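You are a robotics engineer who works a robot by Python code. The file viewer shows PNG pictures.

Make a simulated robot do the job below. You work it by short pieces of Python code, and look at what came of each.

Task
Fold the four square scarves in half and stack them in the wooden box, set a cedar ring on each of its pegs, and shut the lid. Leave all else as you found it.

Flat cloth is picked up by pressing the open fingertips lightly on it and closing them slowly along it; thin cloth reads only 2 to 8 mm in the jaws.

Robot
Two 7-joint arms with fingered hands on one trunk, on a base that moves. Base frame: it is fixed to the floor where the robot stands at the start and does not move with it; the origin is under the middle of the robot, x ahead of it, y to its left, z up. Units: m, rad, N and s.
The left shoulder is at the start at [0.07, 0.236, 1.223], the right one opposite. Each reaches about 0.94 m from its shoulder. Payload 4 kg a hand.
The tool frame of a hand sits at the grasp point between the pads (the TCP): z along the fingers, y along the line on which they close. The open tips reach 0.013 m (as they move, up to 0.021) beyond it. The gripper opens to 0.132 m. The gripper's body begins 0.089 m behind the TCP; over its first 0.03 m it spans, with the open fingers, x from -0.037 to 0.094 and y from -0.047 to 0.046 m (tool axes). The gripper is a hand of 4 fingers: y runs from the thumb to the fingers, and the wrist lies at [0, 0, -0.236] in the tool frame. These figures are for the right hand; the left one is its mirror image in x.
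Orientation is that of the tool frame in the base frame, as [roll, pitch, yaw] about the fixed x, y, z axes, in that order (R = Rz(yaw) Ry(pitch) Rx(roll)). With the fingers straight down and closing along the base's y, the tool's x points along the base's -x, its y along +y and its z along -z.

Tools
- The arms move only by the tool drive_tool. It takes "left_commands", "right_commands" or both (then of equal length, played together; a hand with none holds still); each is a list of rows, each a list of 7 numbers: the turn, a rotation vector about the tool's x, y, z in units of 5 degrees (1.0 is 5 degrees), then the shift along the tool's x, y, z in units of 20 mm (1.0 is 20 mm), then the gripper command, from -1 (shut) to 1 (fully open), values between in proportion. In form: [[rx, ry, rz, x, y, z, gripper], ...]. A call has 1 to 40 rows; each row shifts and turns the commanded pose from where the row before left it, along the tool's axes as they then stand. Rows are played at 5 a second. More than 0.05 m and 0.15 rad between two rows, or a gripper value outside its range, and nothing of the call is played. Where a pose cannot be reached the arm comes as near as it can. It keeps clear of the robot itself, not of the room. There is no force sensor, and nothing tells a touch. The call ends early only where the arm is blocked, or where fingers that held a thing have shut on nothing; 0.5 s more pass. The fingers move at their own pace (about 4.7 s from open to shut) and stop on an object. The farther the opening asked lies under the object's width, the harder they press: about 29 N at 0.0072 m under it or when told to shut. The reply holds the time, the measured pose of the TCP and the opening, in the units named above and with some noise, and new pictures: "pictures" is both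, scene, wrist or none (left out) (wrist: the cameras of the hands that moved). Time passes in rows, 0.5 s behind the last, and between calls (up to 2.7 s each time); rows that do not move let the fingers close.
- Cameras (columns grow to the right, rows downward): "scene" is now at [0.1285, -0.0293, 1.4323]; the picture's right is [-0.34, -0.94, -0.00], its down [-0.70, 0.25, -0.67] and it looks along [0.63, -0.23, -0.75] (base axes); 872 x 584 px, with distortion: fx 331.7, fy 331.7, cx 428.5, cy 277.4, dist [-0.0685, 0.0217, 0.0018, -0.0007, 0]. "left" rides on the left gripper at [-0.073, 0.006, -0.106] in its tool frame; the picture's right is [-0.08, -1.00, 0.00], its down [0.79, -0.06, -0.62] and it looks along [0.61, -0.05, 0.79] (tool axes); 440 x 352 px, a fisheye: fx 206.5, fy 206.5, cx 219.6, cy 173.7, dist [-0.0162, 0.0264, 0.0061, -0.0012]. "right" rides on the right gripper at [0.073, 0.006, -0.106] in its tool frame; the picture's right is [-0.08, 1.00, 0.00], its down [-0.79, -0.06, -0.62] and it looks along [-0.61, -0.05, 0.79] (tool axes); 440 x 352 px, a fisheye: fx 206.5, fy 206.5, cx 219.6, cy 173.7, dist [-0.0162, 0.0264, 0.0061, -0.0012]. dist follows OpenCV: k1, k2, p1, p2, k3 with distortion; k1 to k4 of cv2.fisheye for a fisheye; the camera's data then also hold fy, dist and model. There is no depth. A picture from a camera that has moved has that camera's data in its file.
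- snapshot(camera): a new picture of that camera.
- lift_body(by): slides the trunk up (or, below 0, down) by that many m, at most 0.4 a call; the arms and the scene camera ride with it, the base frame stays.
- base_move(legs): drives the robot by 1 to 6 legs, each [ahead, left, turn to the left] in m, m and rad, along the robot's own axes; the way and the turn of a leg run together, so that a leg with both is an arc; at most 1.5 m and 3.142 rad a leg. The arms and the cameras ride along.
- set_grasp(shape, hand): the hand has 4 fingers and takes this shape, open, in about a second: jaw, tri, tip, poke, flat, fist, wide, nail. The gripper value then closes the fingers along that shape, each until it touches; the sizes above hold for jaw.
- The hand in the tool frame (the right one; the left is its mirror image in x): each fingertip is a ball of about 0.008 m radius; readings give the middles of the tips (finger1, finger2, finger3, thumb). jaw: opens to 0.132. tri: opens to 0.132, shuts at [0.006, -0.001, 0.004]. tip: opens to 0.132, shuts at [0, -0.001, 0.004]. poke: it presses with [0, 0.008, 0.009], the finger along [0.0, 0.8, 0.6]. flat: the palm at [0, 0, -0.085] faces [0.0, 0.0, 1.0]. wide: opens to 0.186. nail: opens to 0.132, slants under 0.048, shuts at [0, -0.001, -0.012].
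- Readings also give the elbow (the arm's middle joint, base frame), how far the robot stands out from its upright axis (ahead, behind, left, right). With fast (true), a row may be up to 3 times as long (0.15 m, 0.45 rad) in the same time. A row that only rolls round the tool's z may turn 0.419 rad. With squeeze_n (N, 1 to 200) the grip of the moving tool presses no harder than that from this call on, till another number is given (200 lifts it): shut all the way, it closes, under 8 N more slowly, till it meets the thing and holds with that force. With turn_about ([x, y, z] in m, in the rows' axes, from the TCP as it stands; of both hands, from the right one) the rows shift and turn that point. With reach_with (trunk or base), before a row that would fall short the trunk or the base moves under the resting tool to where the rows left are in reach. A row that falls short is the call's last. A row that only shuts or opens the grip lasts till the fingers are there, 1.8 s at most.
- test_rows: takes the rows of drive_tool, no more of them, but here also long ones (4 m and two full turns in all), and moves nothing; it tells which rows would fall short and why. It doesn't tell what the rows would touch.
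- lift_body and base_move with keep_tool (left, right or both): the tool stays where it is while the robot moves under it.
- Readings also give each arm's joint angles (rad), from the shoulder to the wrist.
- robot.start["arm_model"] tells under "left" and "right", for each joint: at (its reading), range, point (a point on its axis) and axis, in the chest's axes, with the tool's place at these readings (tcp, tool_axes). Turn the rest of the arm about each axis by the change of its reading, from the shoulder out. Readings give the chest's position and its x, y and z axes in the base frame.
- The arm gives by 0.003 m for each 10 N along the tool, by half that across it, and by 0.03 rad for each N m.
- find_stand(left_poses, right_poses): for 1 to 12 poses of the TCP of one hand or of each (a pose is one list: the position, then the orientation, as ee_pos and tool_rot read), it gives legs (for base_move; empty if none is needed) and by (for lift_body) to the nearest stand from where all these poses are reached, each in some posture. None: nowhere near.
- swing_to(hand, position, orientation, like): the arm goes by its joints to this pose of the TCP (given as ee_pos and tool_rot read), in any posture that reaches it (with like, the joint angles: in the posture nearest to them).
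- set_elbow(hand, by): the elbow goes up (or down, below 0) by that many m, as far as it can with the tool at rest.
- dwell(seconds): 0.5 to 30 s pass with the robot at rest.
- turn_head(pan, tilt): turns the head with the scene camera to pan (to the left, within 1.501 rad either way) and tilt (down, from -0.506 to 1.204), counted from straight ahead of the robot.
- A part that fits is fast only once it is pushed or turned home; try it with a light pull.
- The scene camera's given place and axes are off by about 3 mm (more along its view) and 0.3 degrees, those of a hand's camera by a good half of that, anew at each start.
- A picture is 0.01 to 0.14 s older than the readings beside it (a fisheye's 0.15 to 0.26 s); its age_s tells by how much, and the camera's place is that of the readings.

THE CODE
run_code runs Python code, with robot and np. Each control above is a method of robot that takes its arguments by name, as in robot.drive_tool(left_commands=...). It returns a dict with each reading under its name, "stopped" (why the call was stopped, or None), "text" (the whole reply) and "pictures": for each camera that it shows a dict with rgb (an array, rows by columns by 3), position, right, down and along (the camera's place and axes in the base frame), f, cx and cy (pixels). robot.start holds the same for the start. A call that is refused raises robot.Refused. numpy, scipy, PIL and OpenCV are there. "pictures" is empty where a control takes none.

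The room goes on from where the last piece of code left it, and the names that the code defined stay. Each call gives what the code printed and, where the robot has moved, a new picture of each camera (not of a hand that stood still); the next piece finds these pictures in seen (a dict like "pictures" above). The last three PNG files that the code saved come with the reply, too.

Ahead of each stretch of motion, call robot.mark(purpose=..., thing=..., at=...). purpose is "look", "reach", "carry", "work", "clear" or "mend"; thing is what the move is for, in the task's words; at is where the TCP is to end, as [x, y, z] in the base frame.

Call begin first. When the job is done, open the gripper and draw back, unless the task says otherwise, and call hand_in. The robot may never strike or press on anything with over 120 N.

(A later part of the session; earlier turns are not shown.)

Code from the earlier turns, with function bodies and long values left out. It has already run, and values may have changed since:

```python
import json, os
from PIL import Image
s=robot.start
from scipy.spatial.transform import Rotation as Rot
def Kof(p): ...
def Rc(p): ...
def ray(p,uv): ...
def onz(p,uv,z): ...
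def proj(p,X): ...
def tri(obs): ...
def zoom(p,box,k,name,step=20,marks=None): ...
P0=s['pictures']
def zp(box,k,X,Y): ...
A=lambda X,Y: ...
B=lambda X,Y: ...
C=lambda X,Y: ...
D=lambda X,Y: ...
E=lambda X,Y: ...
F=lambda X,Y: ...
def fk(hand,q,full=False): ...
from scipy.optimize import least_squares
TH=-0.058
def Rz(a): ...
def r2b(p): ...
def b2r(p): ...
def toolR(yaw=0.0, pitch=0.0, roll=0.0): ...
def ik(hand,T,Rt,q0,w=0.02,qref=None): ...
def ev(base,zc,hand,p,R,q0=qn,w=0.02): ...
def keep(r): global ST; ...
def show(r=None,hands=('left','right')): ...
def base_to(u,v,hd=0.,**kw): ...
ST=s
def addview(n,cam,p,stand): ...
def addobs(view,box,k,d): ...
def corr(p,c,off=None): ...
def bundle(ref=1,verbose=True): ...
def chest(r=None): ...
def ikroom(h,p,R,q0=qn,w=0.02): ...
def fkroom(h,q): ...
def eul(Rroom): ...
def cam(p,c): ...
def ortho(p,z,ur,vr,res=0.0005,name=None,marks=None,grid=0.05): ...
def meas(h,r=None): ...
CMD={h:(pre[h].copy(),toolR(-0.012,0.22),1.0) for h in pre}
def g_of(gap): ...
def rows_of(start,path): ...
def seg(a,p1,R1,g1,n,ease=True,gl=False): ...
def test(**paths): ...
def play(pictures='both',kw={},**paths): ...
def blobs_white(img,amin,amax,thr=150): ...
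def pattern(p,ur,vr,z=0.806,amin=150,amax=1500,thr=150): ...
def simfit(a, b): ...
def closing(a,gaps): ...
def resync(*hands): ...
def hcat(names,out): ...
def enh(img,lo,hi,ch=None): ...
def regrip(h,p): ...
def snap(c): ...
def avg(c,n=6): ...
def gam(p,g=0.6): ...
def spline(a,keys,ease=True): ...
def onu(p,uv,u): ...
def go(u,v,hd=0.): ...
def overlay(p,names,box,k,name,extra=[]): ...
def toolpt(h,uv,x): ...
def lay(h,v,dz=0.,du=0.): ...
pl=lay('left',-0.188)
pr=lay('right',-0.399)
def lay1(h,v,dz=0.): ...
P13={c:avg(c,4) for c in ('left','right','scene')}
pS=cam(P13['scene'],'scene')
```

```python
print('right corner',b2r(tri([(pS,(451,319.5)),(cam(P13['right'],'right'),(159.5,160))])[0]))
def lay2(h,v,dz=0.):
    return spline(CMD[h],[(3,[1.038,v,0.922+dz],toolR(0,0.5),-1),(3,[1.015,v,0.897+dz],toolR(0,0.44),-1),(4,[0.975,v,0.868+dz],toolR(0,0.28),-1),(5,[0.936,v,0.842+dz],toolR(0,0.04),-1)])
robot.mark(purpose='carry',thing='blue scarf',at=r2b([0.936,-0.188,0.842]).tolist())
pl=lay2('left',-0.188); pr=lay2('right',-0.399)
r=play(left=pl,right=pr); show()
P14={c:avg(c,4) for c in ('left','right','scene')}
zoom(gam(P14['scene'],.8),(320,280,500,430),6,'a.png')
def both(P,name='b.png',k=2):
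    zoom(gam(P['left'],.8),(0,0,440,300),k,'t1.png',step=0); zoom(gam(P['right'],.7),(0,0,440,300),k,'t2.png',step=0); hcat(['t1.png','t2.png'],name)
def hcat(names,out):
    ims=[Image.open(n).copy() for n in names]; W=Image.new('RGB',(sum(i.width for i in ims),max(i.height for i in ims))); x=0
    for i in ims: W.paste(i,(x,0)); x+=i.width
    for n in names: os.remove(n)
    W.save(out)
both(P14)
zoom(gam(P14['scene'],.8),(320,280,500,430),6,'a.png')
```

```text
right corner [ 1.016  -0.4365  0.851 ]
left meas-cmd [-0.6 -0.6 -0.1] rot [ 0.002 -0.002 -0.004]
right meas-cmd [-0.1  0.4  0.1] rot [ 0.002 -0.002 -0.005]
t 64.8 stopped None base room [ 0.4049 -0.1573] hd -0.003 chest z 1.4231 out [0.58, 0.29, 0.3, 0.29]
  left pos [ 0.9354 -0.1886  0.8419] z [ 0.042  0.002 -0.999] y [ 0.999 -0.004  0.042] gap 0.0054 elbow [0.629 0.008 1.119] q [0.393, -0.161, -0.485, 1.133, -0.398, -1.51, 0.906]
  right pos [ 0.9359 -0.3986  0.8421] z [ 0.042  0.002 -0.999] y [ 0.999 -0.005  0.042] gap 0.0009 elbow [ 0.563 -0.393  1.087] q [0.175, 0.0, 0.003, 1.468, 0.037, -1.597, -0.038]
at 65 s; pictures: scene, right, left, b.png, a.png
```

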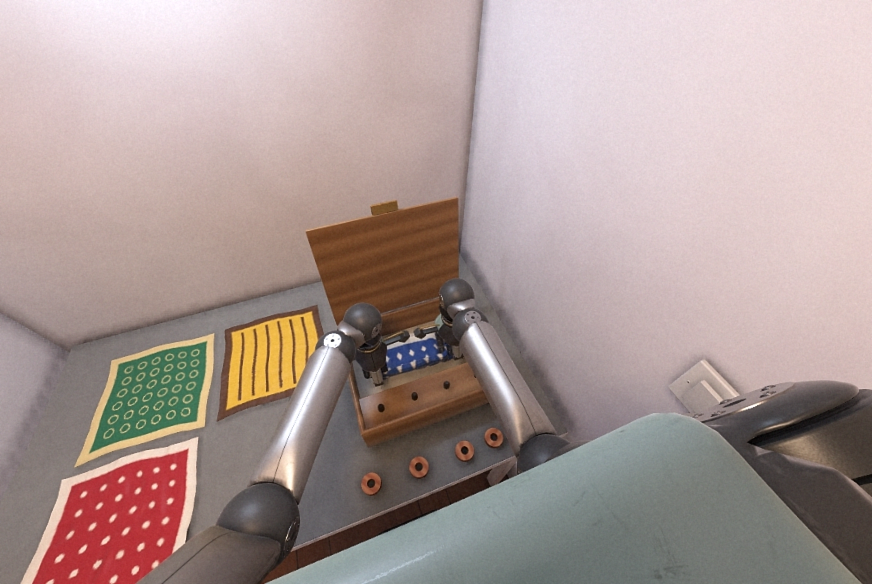

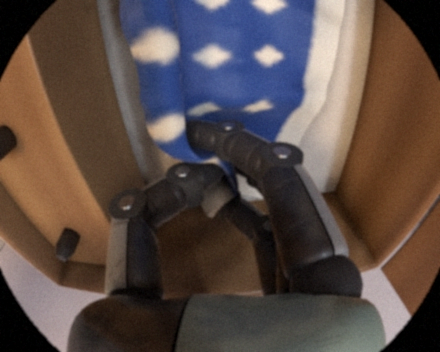

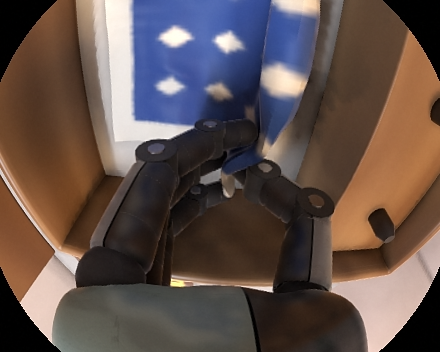

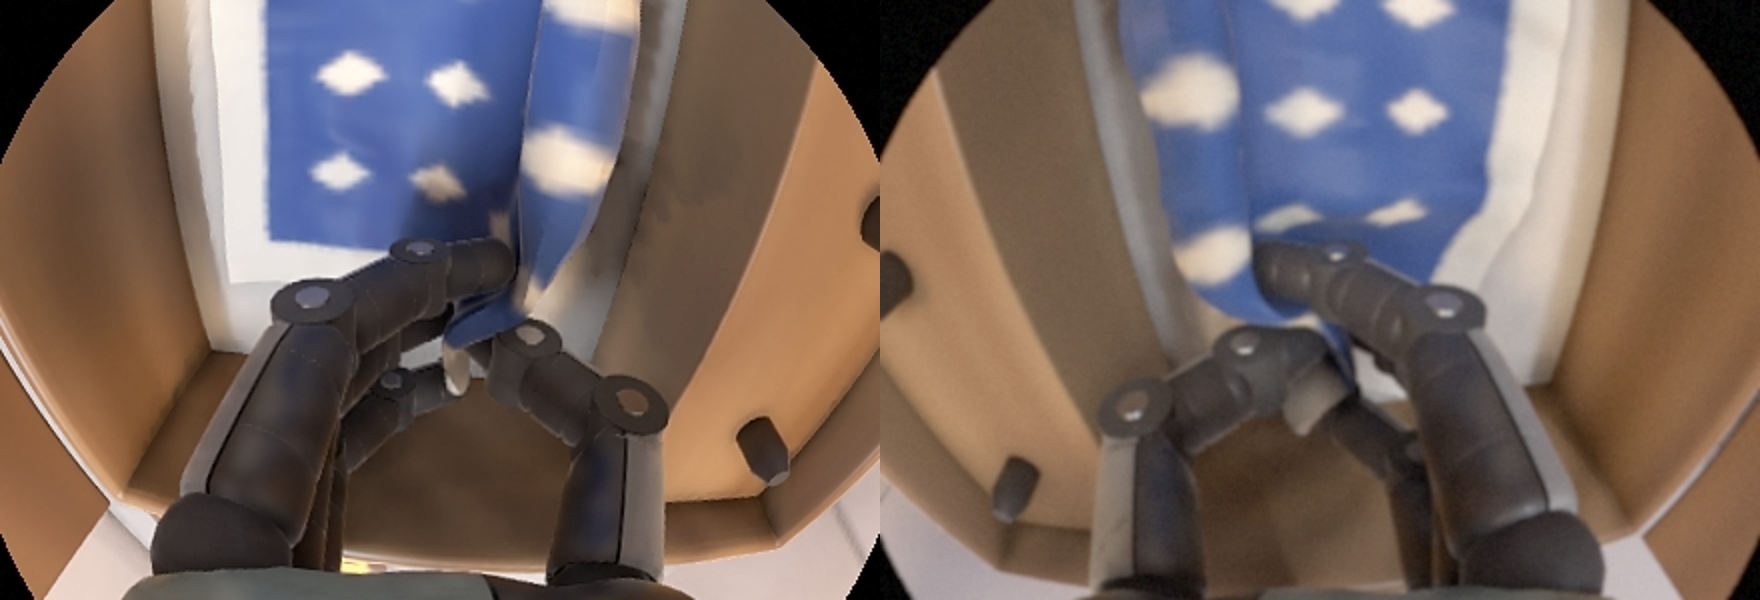

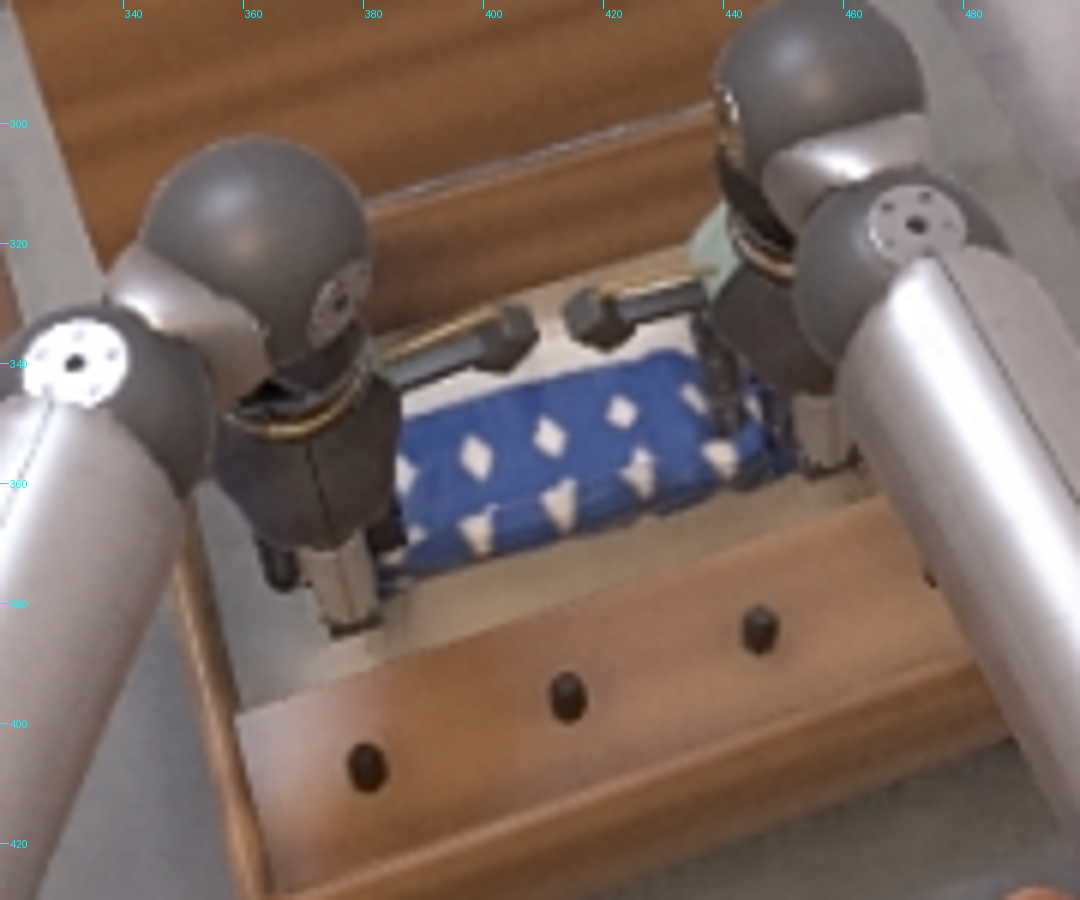

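```python
robot.mark(purpose='clear',thing='blue scarf',at=r2b([0.938,-0.188,0.90]).tolist())
def release(h,gap=0.045,up=0.06):
    p,R,_=CMD[h]; G=g_of(gap)
    a=closing(CMD[h],[gap]); a+=seg(a[-1],p+[0.002,0,up],toolR(0,0.08),G,8); return a
r=play(left=release('left'),right=release('right')); show(); print(r['left_fingertips'],r['right_fingertips'])
P15={c:avg(c,4) for c in ('left','right','scene')}
both(P15); zoom(gam(P15['scene'],.8),(320,280,500,430),6,'a.png')
```

```text
left meas-cmd [ 0.2  0.6 -0.5] rot [-0.002  0.003 -0.003]
right meas-cmd [-0.3 -0.2 -0.2] rot [-0.     0.001  0.002]
t 68.8 stopped None base room [ 0.4049 -0.1573] hd -0.003 chest z 1.4222 out [0.6, 0.29, 0.3, 0.3]
  left pos [ 0.9382 -0.1874  0.9015] z [ 0.077 -0.002 -0.997] y [ 0.997 -0.003  0.077] gap 0.0444 elbow [ 0.661 -0.004  1.141] q [0.501, -0.211, -0.312, 1.122, -1.279, -1.627, 1.651]
  right pos [ 0.9377 -0.3992  0.9018] z [ 0.079  0.    -0.997] y [0.997 0.002 0.079] gap 0.0456 elbow [ 0.56  -0.394  1.085] q [0.164, 0.005, 0.0, 1.644, 0.035, -1.728, -0.04]
[[-0.0224, 0.0298, 0.0051], [-0.0007, 0.0312, 0.0048], [0.0232, 0.03, 0.0055], [-0.0001, -0.0323, 0.0045]] [[0.0227, 0.0293, 0.0051], [-0.0004, 0.0312, 0.0047], [-0.0231, 0.0299, 0.0057], [0.0004, -0.0318, 0.0026]]
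at 69 s; pictures: scene, right, left, b.png, a.png
```

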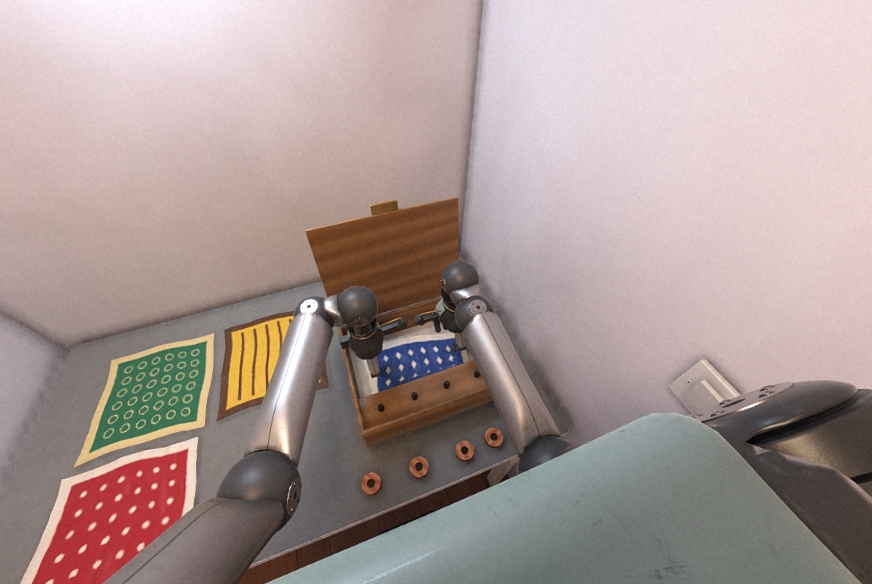

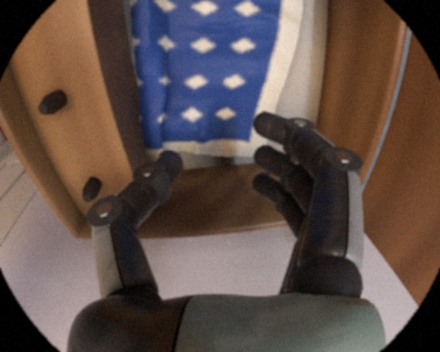

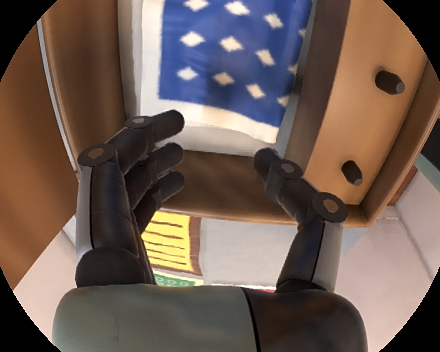

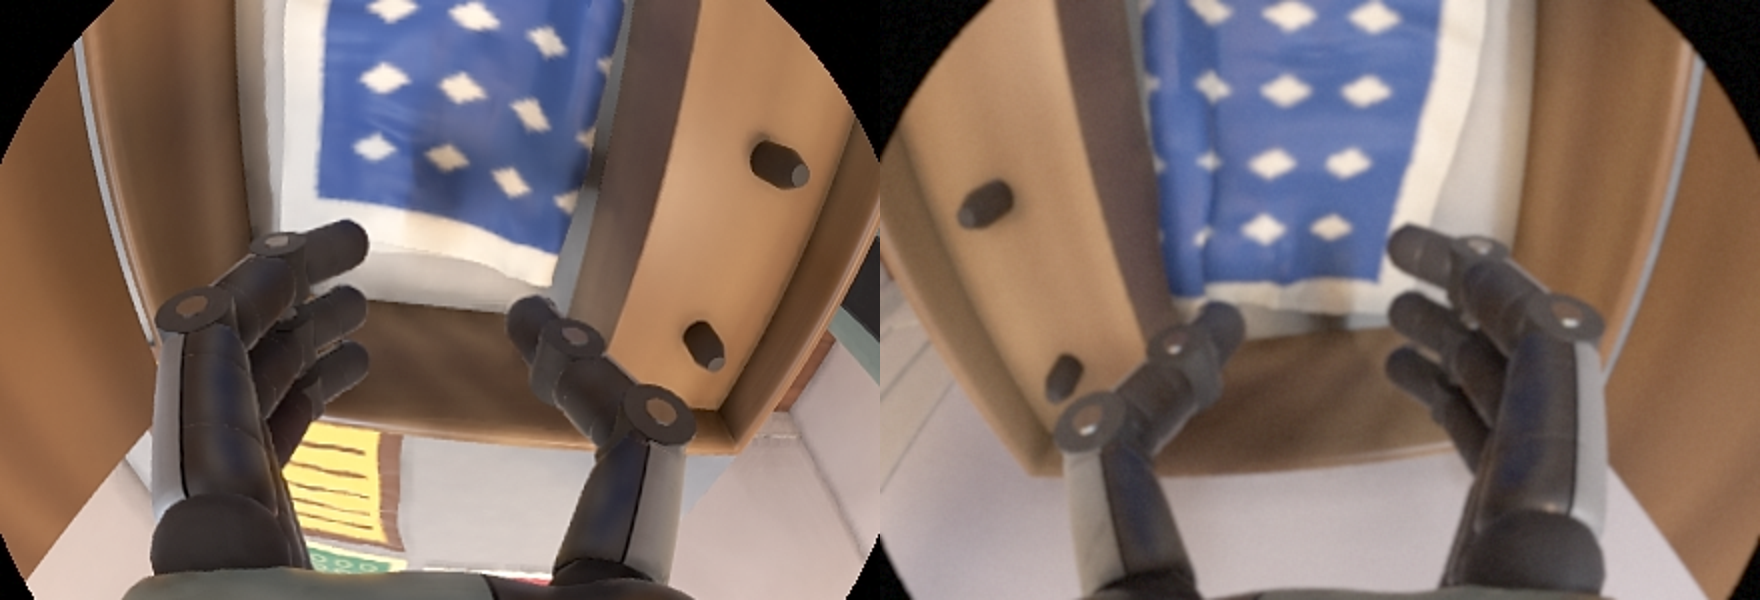

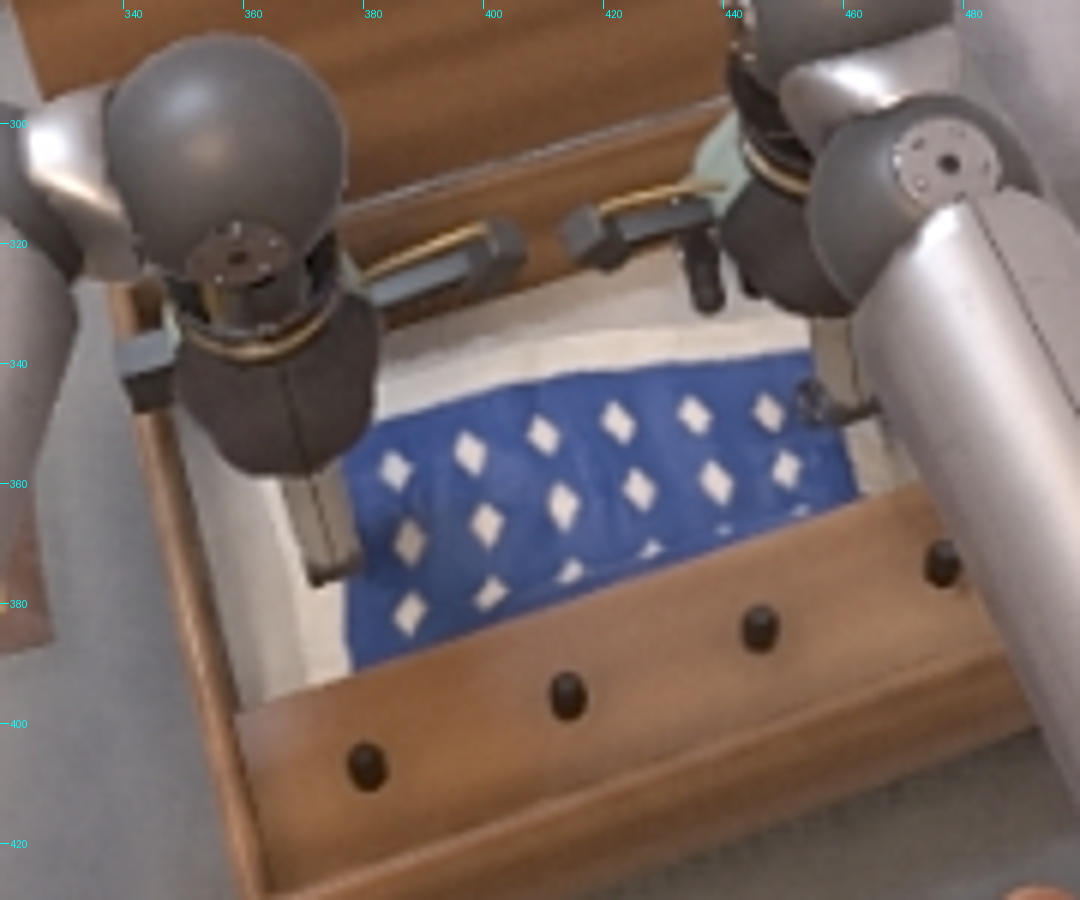

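```python
def boxview(P,z=0.816,name='c.png'):
    ortho(gam(cam(P['left'],'left'),.8),z,(0.84,1.08),(-0.30,-0.12),0.0003,'t1.png',grid=0.02)
    ortho(gam(cam(P['right'],'right'),.8),z,(0.84,1.08),(-0.48,-0.30),0.0003,'t2.png',grid=0.02)
    hcat(['t1.png','t2.png'],name)
boxview(P15)
ortho(gam(cam(P15['scene'],'scene'),.8),0.816,(0.84,1.08),(-0.48,-0.12),0.0003,'b.png',grid=0.02)
```

```text
at 69 s; pictures: c.png, b.png
```

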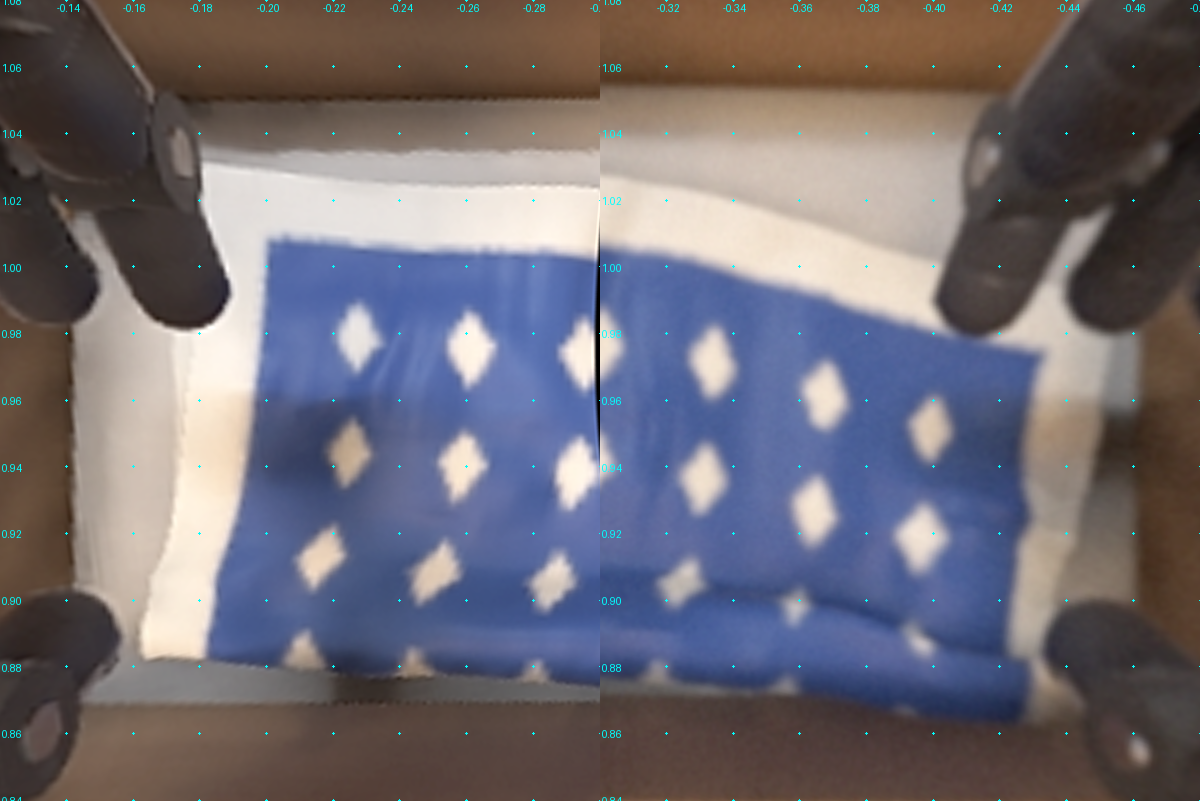

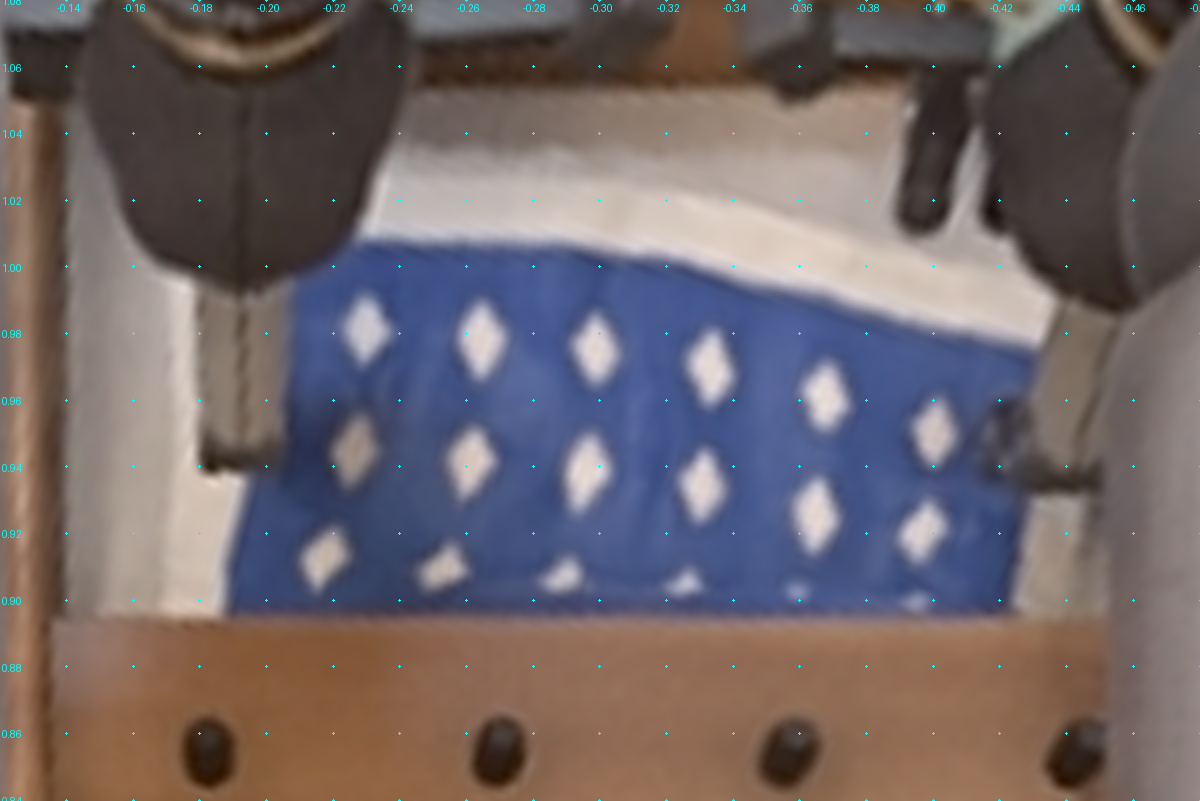

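```python
def stretch(p,lo,hi):
    q=dict(p); q['rgb']=np.clip((p['rgb'].astype(float)-lo)/(hi-lo)*255,0,255).astype(np.uint8); return q
pa=avg('left',8); pb=avg('right',10)
zoom(stretch(pa,120,250),(110,60,310,180),7,'a.png',step=0); zoom(stretch(pb,60,200),(120,80,330,190),7,'b.png',step=0)
```

```text
at 69 s; pictures: a.png, b.png
```

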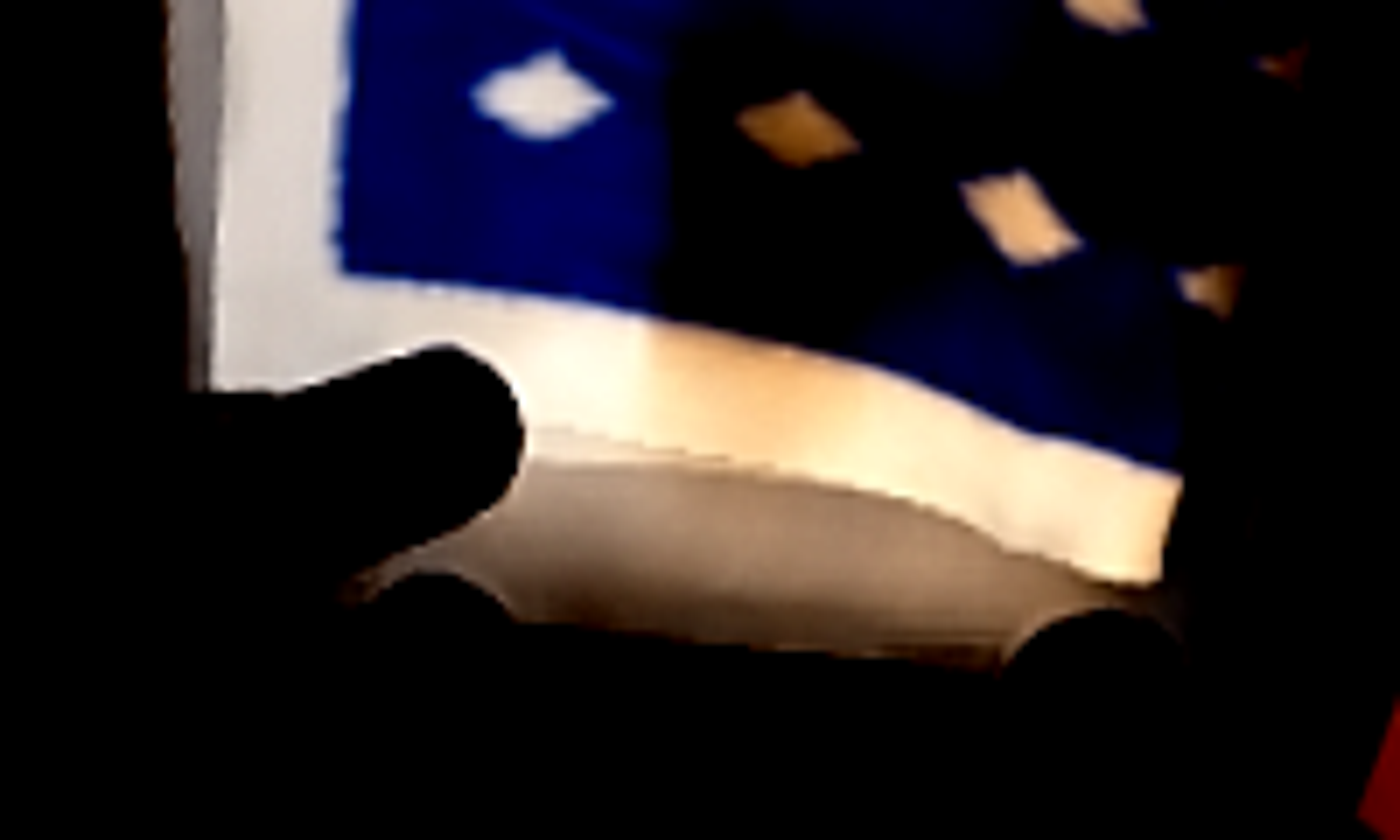

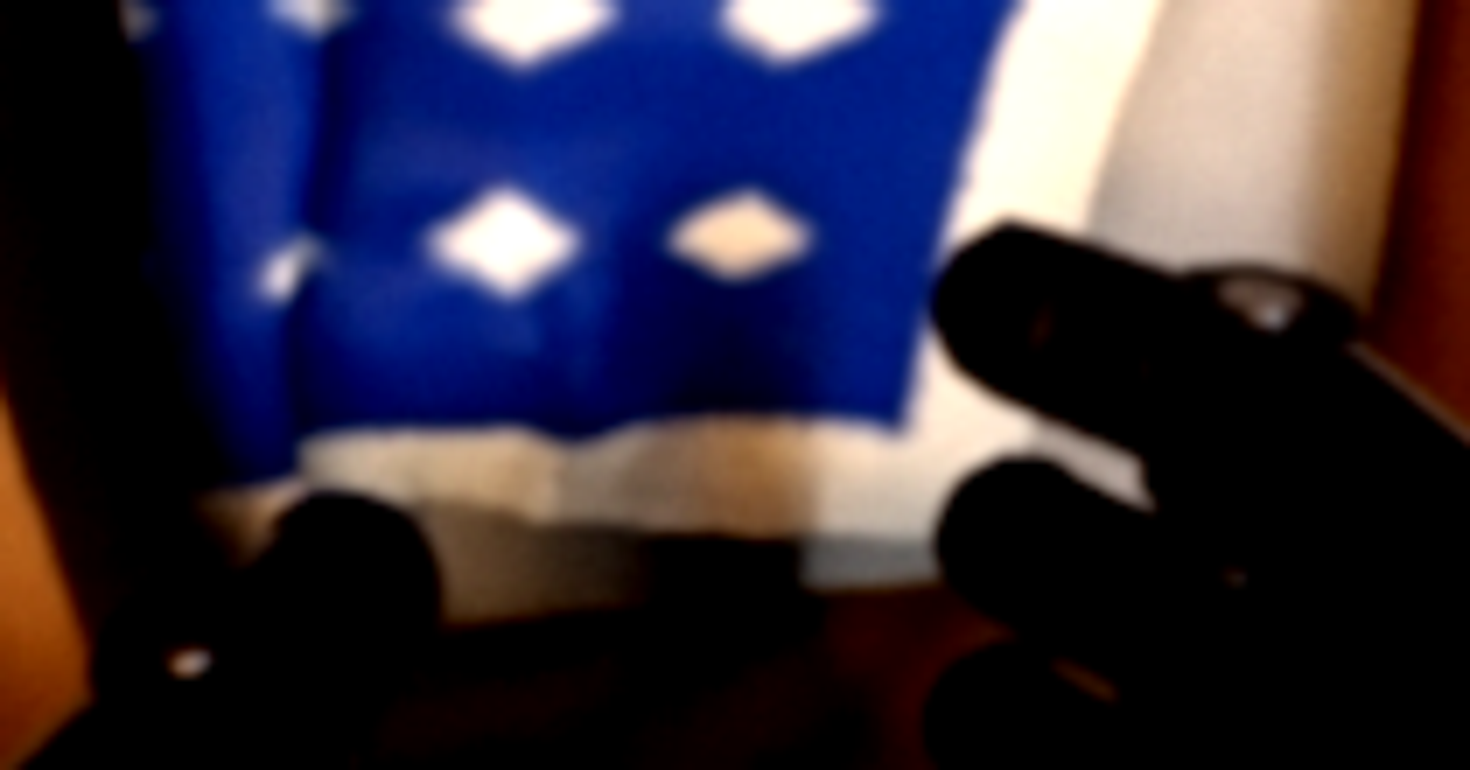

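```python
robot.mark(purpose='reach',thing='yellow scarf',at=r2b([1.10,0.17,0.812]).tolist())
G=g_of(0.10)
def out_of_box(h,v1,u1=0.85):
    p=CMD[h][0]
    return spline(CMD[h],[(4,[p[0]-0.005,p[1]+0.005,0.955],toolR(0,0.2),G),(9,[u1,v1,0.985],toolR(0,0.3),G)])
pl=out_of_box('left',-0.05); pr=out_of_box('right',-0.262); test(left=pl,right=pr)
r=play(left=pl,right=pr); show()
P16={c:avg(c,6) for c in ('left','right','scene')}
ortho(gam(cam(P16['scene'],'scene'),.8),0.816,(0.84,1.08),(-0.48,-0.12),0.0003,'b.png',grid=0.02)
ortho(gam(cam(P16['right'],'right'),.8),0.816,(0.84,1.08),(-0.48,-0.12),0.0003,'c.png',grid=0.02)
```

```text
left hand would fall short: row 1, 2, 3, 4, 5, 6, 7, 8, 9, 10, 11, 12, 13 (row 1: the arm would meet the robot's body; short by 0.016 m and 0.035 rad; another posture of the arm reaches the last pose; with reach_with the robot looks for a place from which the rows are in reach)
left fingertips at the last pose, as now bent (base frame): [[0.874, -0.123, 0.989], [0.876, -0.1, 0.989], [0.876, -0.077, 0.989], [0.816, -0.097, 0.971]]
right fingertips at the last pose, as now bent (base frame): [[0.865, -0.289, 0.989], [0.864, -0.312, 0.989], [0.862, -0.335, 0.989], [0.804, -0.309, 0.973]]
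left meas-cmd [  87.5 -137.7  -82.7] rot [-0.002  0.223 -0.003]
right meas-cmd [  87.1 -136.6  -66.9] rot [0.002 0.183 0.002]
t 70.2 stopped None base room [ 0.4049 -0.1573] hd -0.003 chest z 1.4222 out [0.61, 0.29, 0.3, 0.3]
  left pos [ 0.9375 -0.1877  0.9023] z [ 0.077 -0.002 -0.997] y [ 0.997 -0.003  0.077] gap 0.0988 elbow [ 0.66  -0.005  1.141] q [0.499, -0.215, -0.307, 1.126, -1.283, -1.634, 1.651]
  right pos [ 0.9371 -0.3986  0.9181] z [ 0.116  0.002 -0.993] y [0.993 0.002 0.116] gap 0.0974 elbow [ 0.553 -0.395  1.083] q [0.145, 0.005, 0.0, 1.712, 0.035, -1.738, -0.04]
at 70 s; pictures: scene, right, left, b.png, c.png
```

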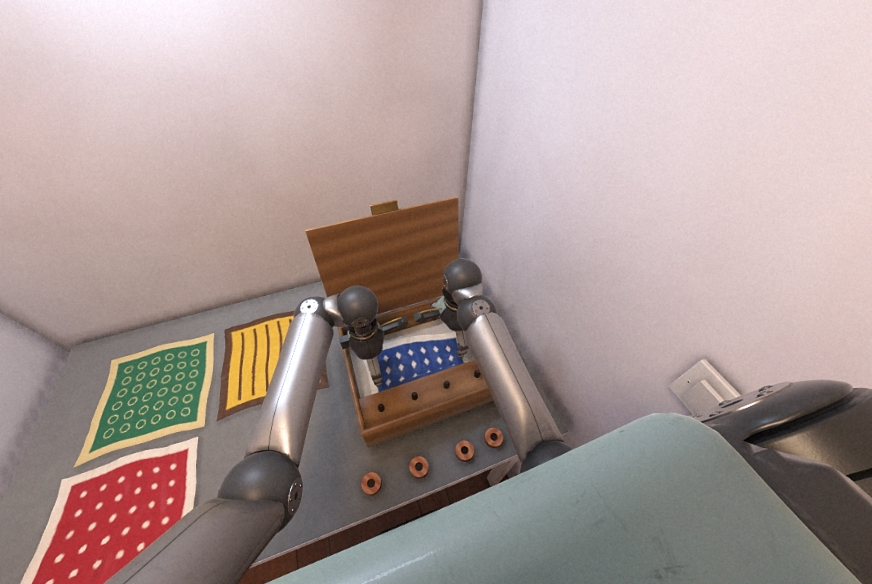

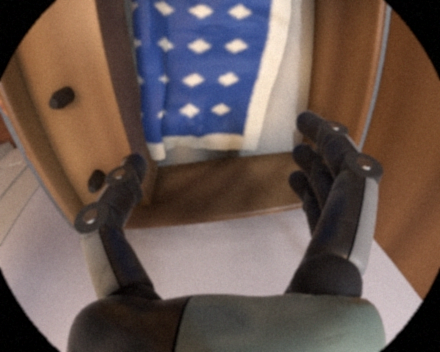

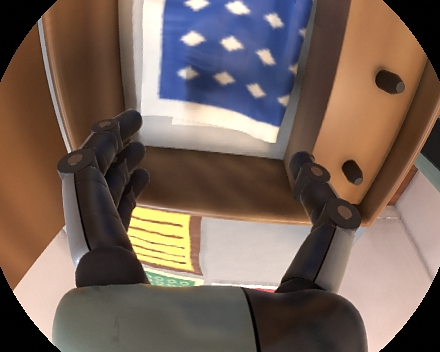

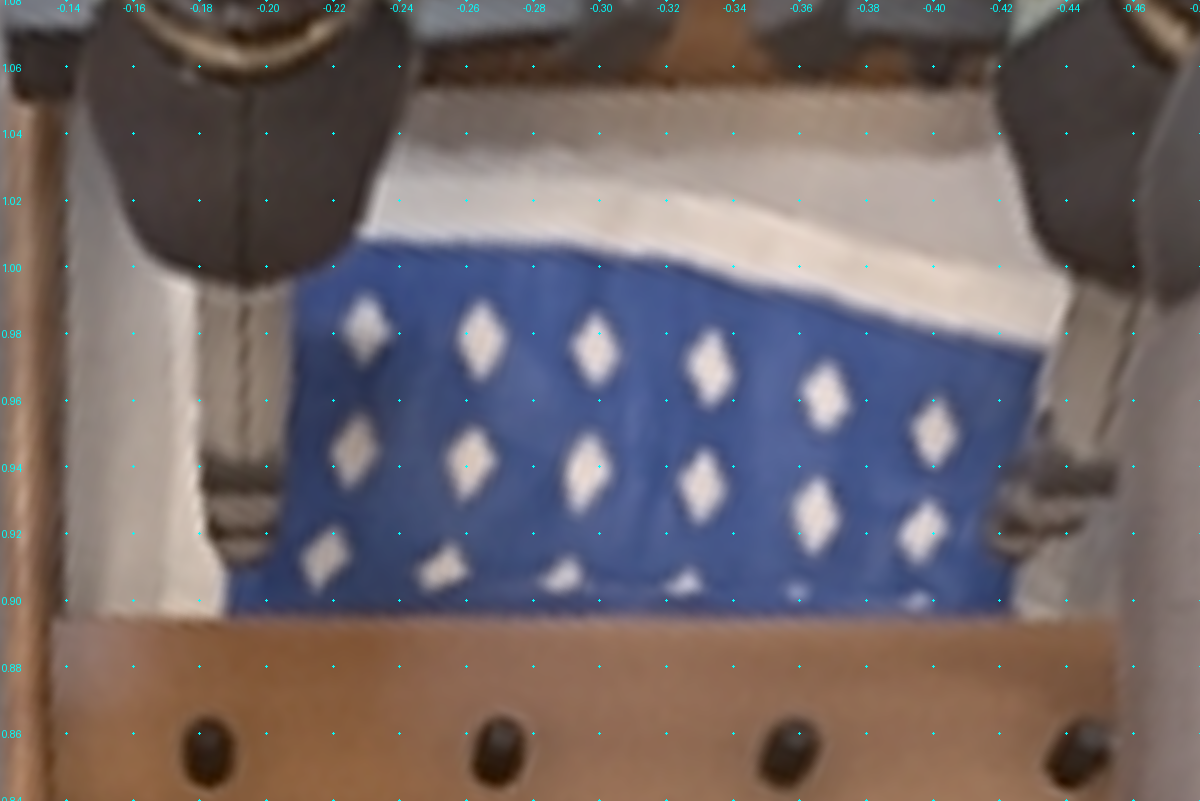

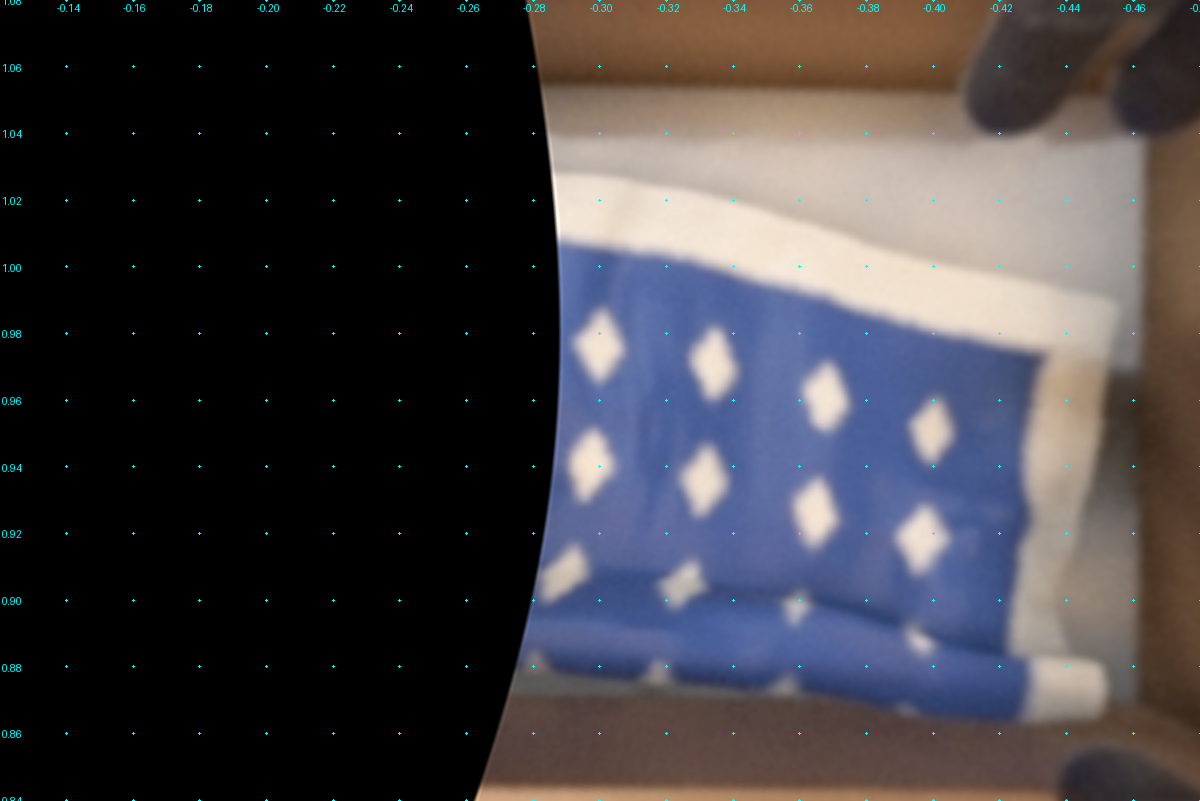

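```python
print(ST['text'][-600:])
resync()
ortho(stretch(cam(P16['left'],'left'),100,250),0.814,(0.84,1.08),(-0.30,-0.12),0.00025,'a.png',grid=0.02)
p,R=meas('left'); q=np.array(ST['left_joint angles'])
for j5 in (-1.28,-0.9,-0.5,-0.1,0.2,0.5):
    qr=q.copy(); qr[4]=j5
    c,Cx=chest(); T=Cx.T@(r2b(p)-c); Rt=Cx.T@Rz(TH)@R
    def f(x):
        t,Rq=fk('left',x); return np.r_[(t-T)*10,Rot.from_matrix(Rq@Rt.T).as_rotvec()*2,x[4]-j5]
    q=least_squares(f,qr).x; print(q.round(2),'elbow',fkroom('left',q)[2][3].round(3))
for name,pl in (('left first',seg(CMD['left'],p+[0,0.02,0.02],None,None,2)),('back',seg(CMD['left'],p+[-0.0,0.0,0.03],None,None,2)),('fwd',seg(CMD['left'],p+[0.02,0.0,0.03],None,None,2))):
    print(name); test(left=pl)
```

```text
[0.0005, 0.0571, 0.005], [-0.0224, 0.0581, 0.0047], [0.0002, -0.0593, 0.0045]]
right_joint angles: [0.145, 0.005, 0.0, 1.712, 0.035, -1.738, -0.04]
right_elbow: [0.5289, -0.4259, 1.083]
left joints allow a turn about the tool's z of: [4.887, 0.0]
right joints allow a turn about the tool's z of: [3.84, -2.967]
trunk travel left (down, up): [-0.902, 0.038]
robot x, y, heading: [0.3951, -0.1805, -0.061]
stands out: [0.61, 0.29, 0.3, 0.3]
chest position: [0.3973, -0.1808, 1.4222]
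chest axes: [[0.9981, -0.0609, -0.0031], [0.0609, 0.9981, 0.0008], [0.003, -0.001, 1.0]]
head pan, tilt: [-0.347, 0.84]
[ 0.52 -0.21 -0.33  1.1  -1.28 -1.61  1.66] elbow [ 0.666 -0.002  1.143]
[ 0.42 -0.21 -0.34  1.23 -0.9  -1.65  1.29] elbow [ 0.639 -0.002  1.126]
[ 0.37 -0.19 -0.42  1.31 -0.5  -1.66  0.96] elbow [0.623 0.002 1.117]
[ 0.35 -0.17 -0.51  1.34 -0.1  -1.66  0.64] elbow [0.616 0.005 1.113]
[ 0.36 -0.17 -0.58  1.34  0.2  -1.66  0.4 ] elbow [0.617 0.004 1.113]
[ 0.38 -0.18 -0.64  1.31  0.5  -1.66  0.17] elbow [ 0.621 -0.     1.117]
left first
left hand would fall short: row 1, 2 (row 1: the arm would meet the robot's body; short by 0.012 m and 0.0 rad; another posture of the arm reaches the last pose; with reach_with the robot looks for a place from which the rows are in reach)
left fingertips at the last pose, as now bent (base frame): [[0.983, -0.247, 0.922], [0.984, -0.224, 0.921], [0.986, -0.202, 0.921], [0.868, -0.218, 0.913]]
back
left hand would fall short: row 1, 2 (row 1: the arm would meet the robot's body; short by 0.014 m and 0.0 rad; another posture of the arm reaches the last pose; with reach_with the robot looks for a place from which the rows are in reach)
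left fingertips at the last pose, as now bent (base frame): [[0.982, -0.267, 0.932], [0.983, -0.244, 0.931], [0.984, -0.221, 0.931], [0.866, -0.238, 0.923]]
fwd
left hand would fall short: row 2 (row 2: the arm would meet the robot's body; short by 0.018 m and 0.0 rad; another posture of the arm reaches the last pose; with reach_with the robot looks for a place from which the rows are in reach)
left fingertips at the last pose, as now bent (base frame): [[1.002, -0.269, 0.932], [1.003, -0.246, 0.931], [1.004, -0.223, 0.931], [0.887, -0.239, 0.923]]
at 70 s; pictures: scene, a.png
```

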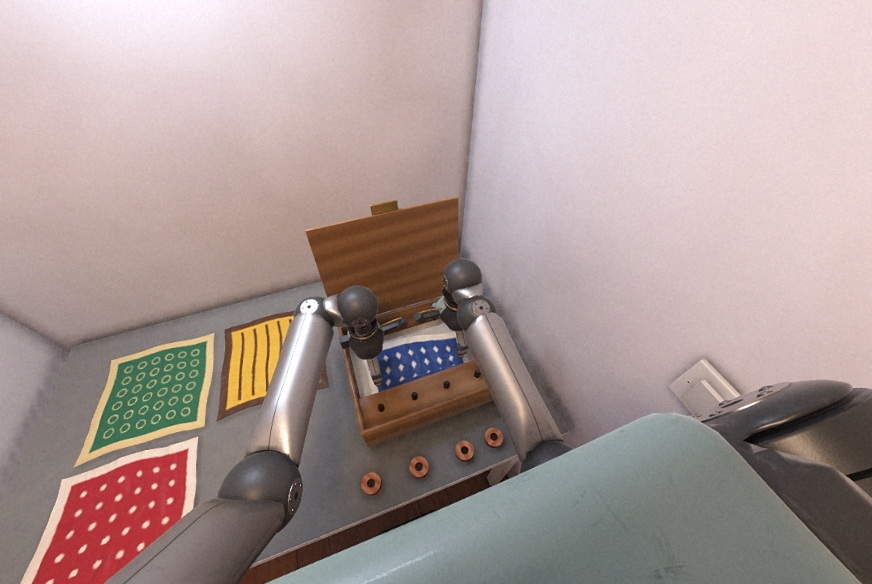

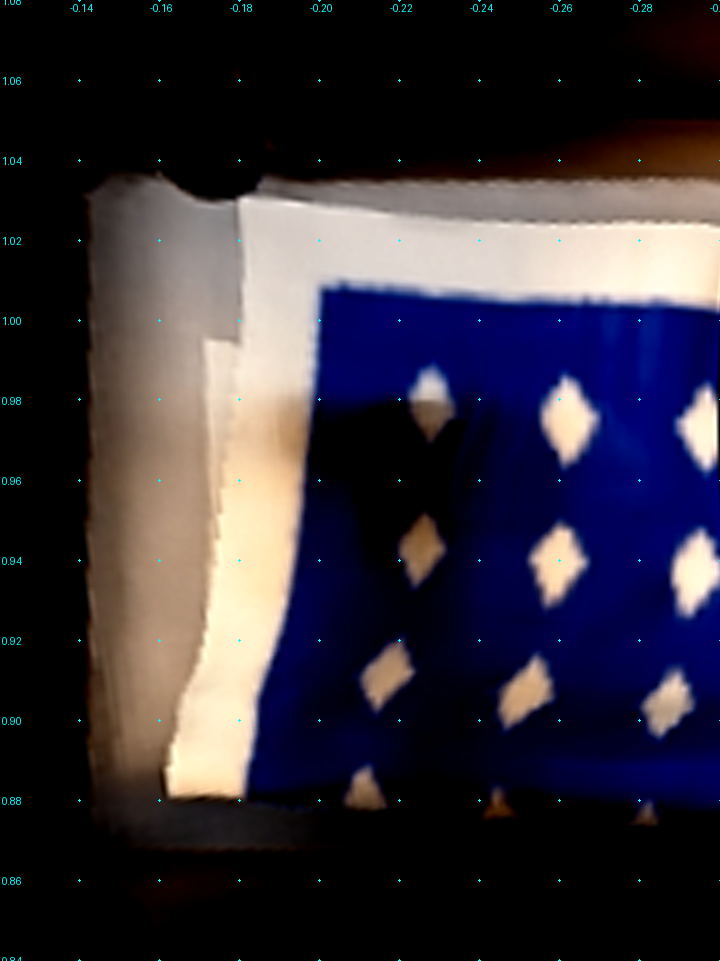

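```python
def ok(**paths):
    t=robot.test_rows(**{h+'_commands':rows_of(CMD[h],p) for h,p in paths.items()})['text']; return t.split('\n')[0]=='every row is in reach',' | '.join(l[:230] for l in t.split('\n') if 'fingertips' not in l)
p=CMD['left'][0]; G=g_of(0.10)
for name,keys in dict(
  pitch=[(2,p+[0.015,0,0.008],toolR(0,0.28),G),(4,p+[0.015,0.01,0.06],toolR(0,0.45),G),(8,[0.85,-0.05,0.985],toolR(0,0.3),G)],
  roll=[(2,p+[0.0,0.0,0.01],toolR(0,0.1,-0.2),G),(4,p+[0.0,0.01,0.06],toolR(0,0.25,-0.25),G),(8,[0.85,-0.05,0.985],toolR(0,0.3),G)],
  both=[(2,p+[0.012,0.0,0.01],toolR(0,0.22,-0.12),G),(4,p+[0.01,0.01,0.06],toolR(0,0.35,-0.2),G),(8,[0.85,-0.05,0.985],toolR(0,0.3),G)],
  yaw=[(2,p+[0.012,0.0,0.01],toolR(0.15,0.22),G),(4,p+[0.01,0.01,0.06],toolR(0.2,0.35),G),(8,[0.85,-0.05,0.985],toolR(0,0.3),G)]).items():
    print(name,ok(left=spline(CMD['left'],keys)))
```

```text
pitch (False, "left hand would fall short: row 14 (row 14: the arm would meet the robot's body; short by 0.029 m and 0.052 rad; another posture of the arm reaches the last pose; with reach_with the robot looks for a place from which the rows are")
roll (False, "left hand would fall short: row 3, 4, 5, 6, 7, 8, 9, 10, 11, 12, 13, 14 (row 3: the arm would meet the robot's body; short by 0.011 m and 0.035 rad; another posture of the arm reaches the last pose; with reach_with the robot looks")
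both (False, "left hand would fall short: row 8 (row 8: the arm would meet the robot's body; short by 0.004 m and 0.0 rad; another posture of the arm reaches the last pose; with reach_with the robot looks for a place from which the rows are in ")
yaw (True, 'every row is in reach')
at 70 s; pictures: scene
```

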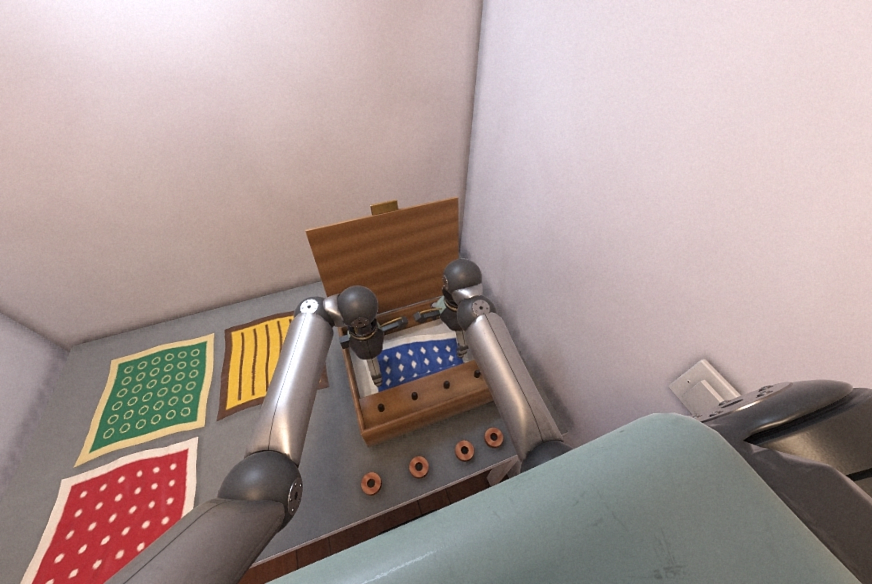

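```python
def run(pictures='both',kw={},**paths):
    good,why=ok(**paths)
    if not good: raise RuntimeError(why)
    return play(pictures=pictures,kw=kw,**paths)
def exit_path(h,v1,u1=0.86):
    p=CMD[h][0]
    return spline(CMD[h],[(2,p+[0.015,0,0.01],toolR(0,0.28),G),(4,[p[0]+0.01,p[1]+0.012,0.97],toolR(0,0.45),G),(8,[u1,v1,1.0],toolR(0,0.45),G)])
robot.mark(purpose='reach',thing='yellow scarf',at=r2b([1.10,0.17,0.812]).tolist())
r=run(left=exit_path('left',-0.05),right=exit_path('right',-0.262)); show()
P17={c:avg(c,4) for c in ('left','right','scene')}
```

```text
left meas-cmd [-0.5  0.  -0.6] rot [ 0.    -0.001  0.004]
right meas-cmd [ 1.3  0.7 -0. ] rot [-0.002  0.003 -0.001]
t 73.7 stopped None base room [ 0.4049 -0.1573] hd -0.003 chest z 1.4229 out [0.52, 0.29, 0.3, 0.42]
  left pos [ 0.8595 -0.05    0.9994] z [ 0.435  0.002 -0.9  ] y [0.9   0.004 0.435] gap 0.0995 elbow [0.476 0.038 1.077] q [-0.082, -0.106, -0.117, 2.164, -1.154, -1.74, 1.201]
  right pos [ 0.8613 -0.2613  1.    ] z [ 0.432 -0.002 -0.902] y [0.902 0.    0.432] gap 0.0982 elbow [ 0.512 -0.495  1.092] q [0.049, 0.356, -0.663, 2.197, 0.117, -1.67, 0.621]
at 74 s; pictures: scene, right, left
```

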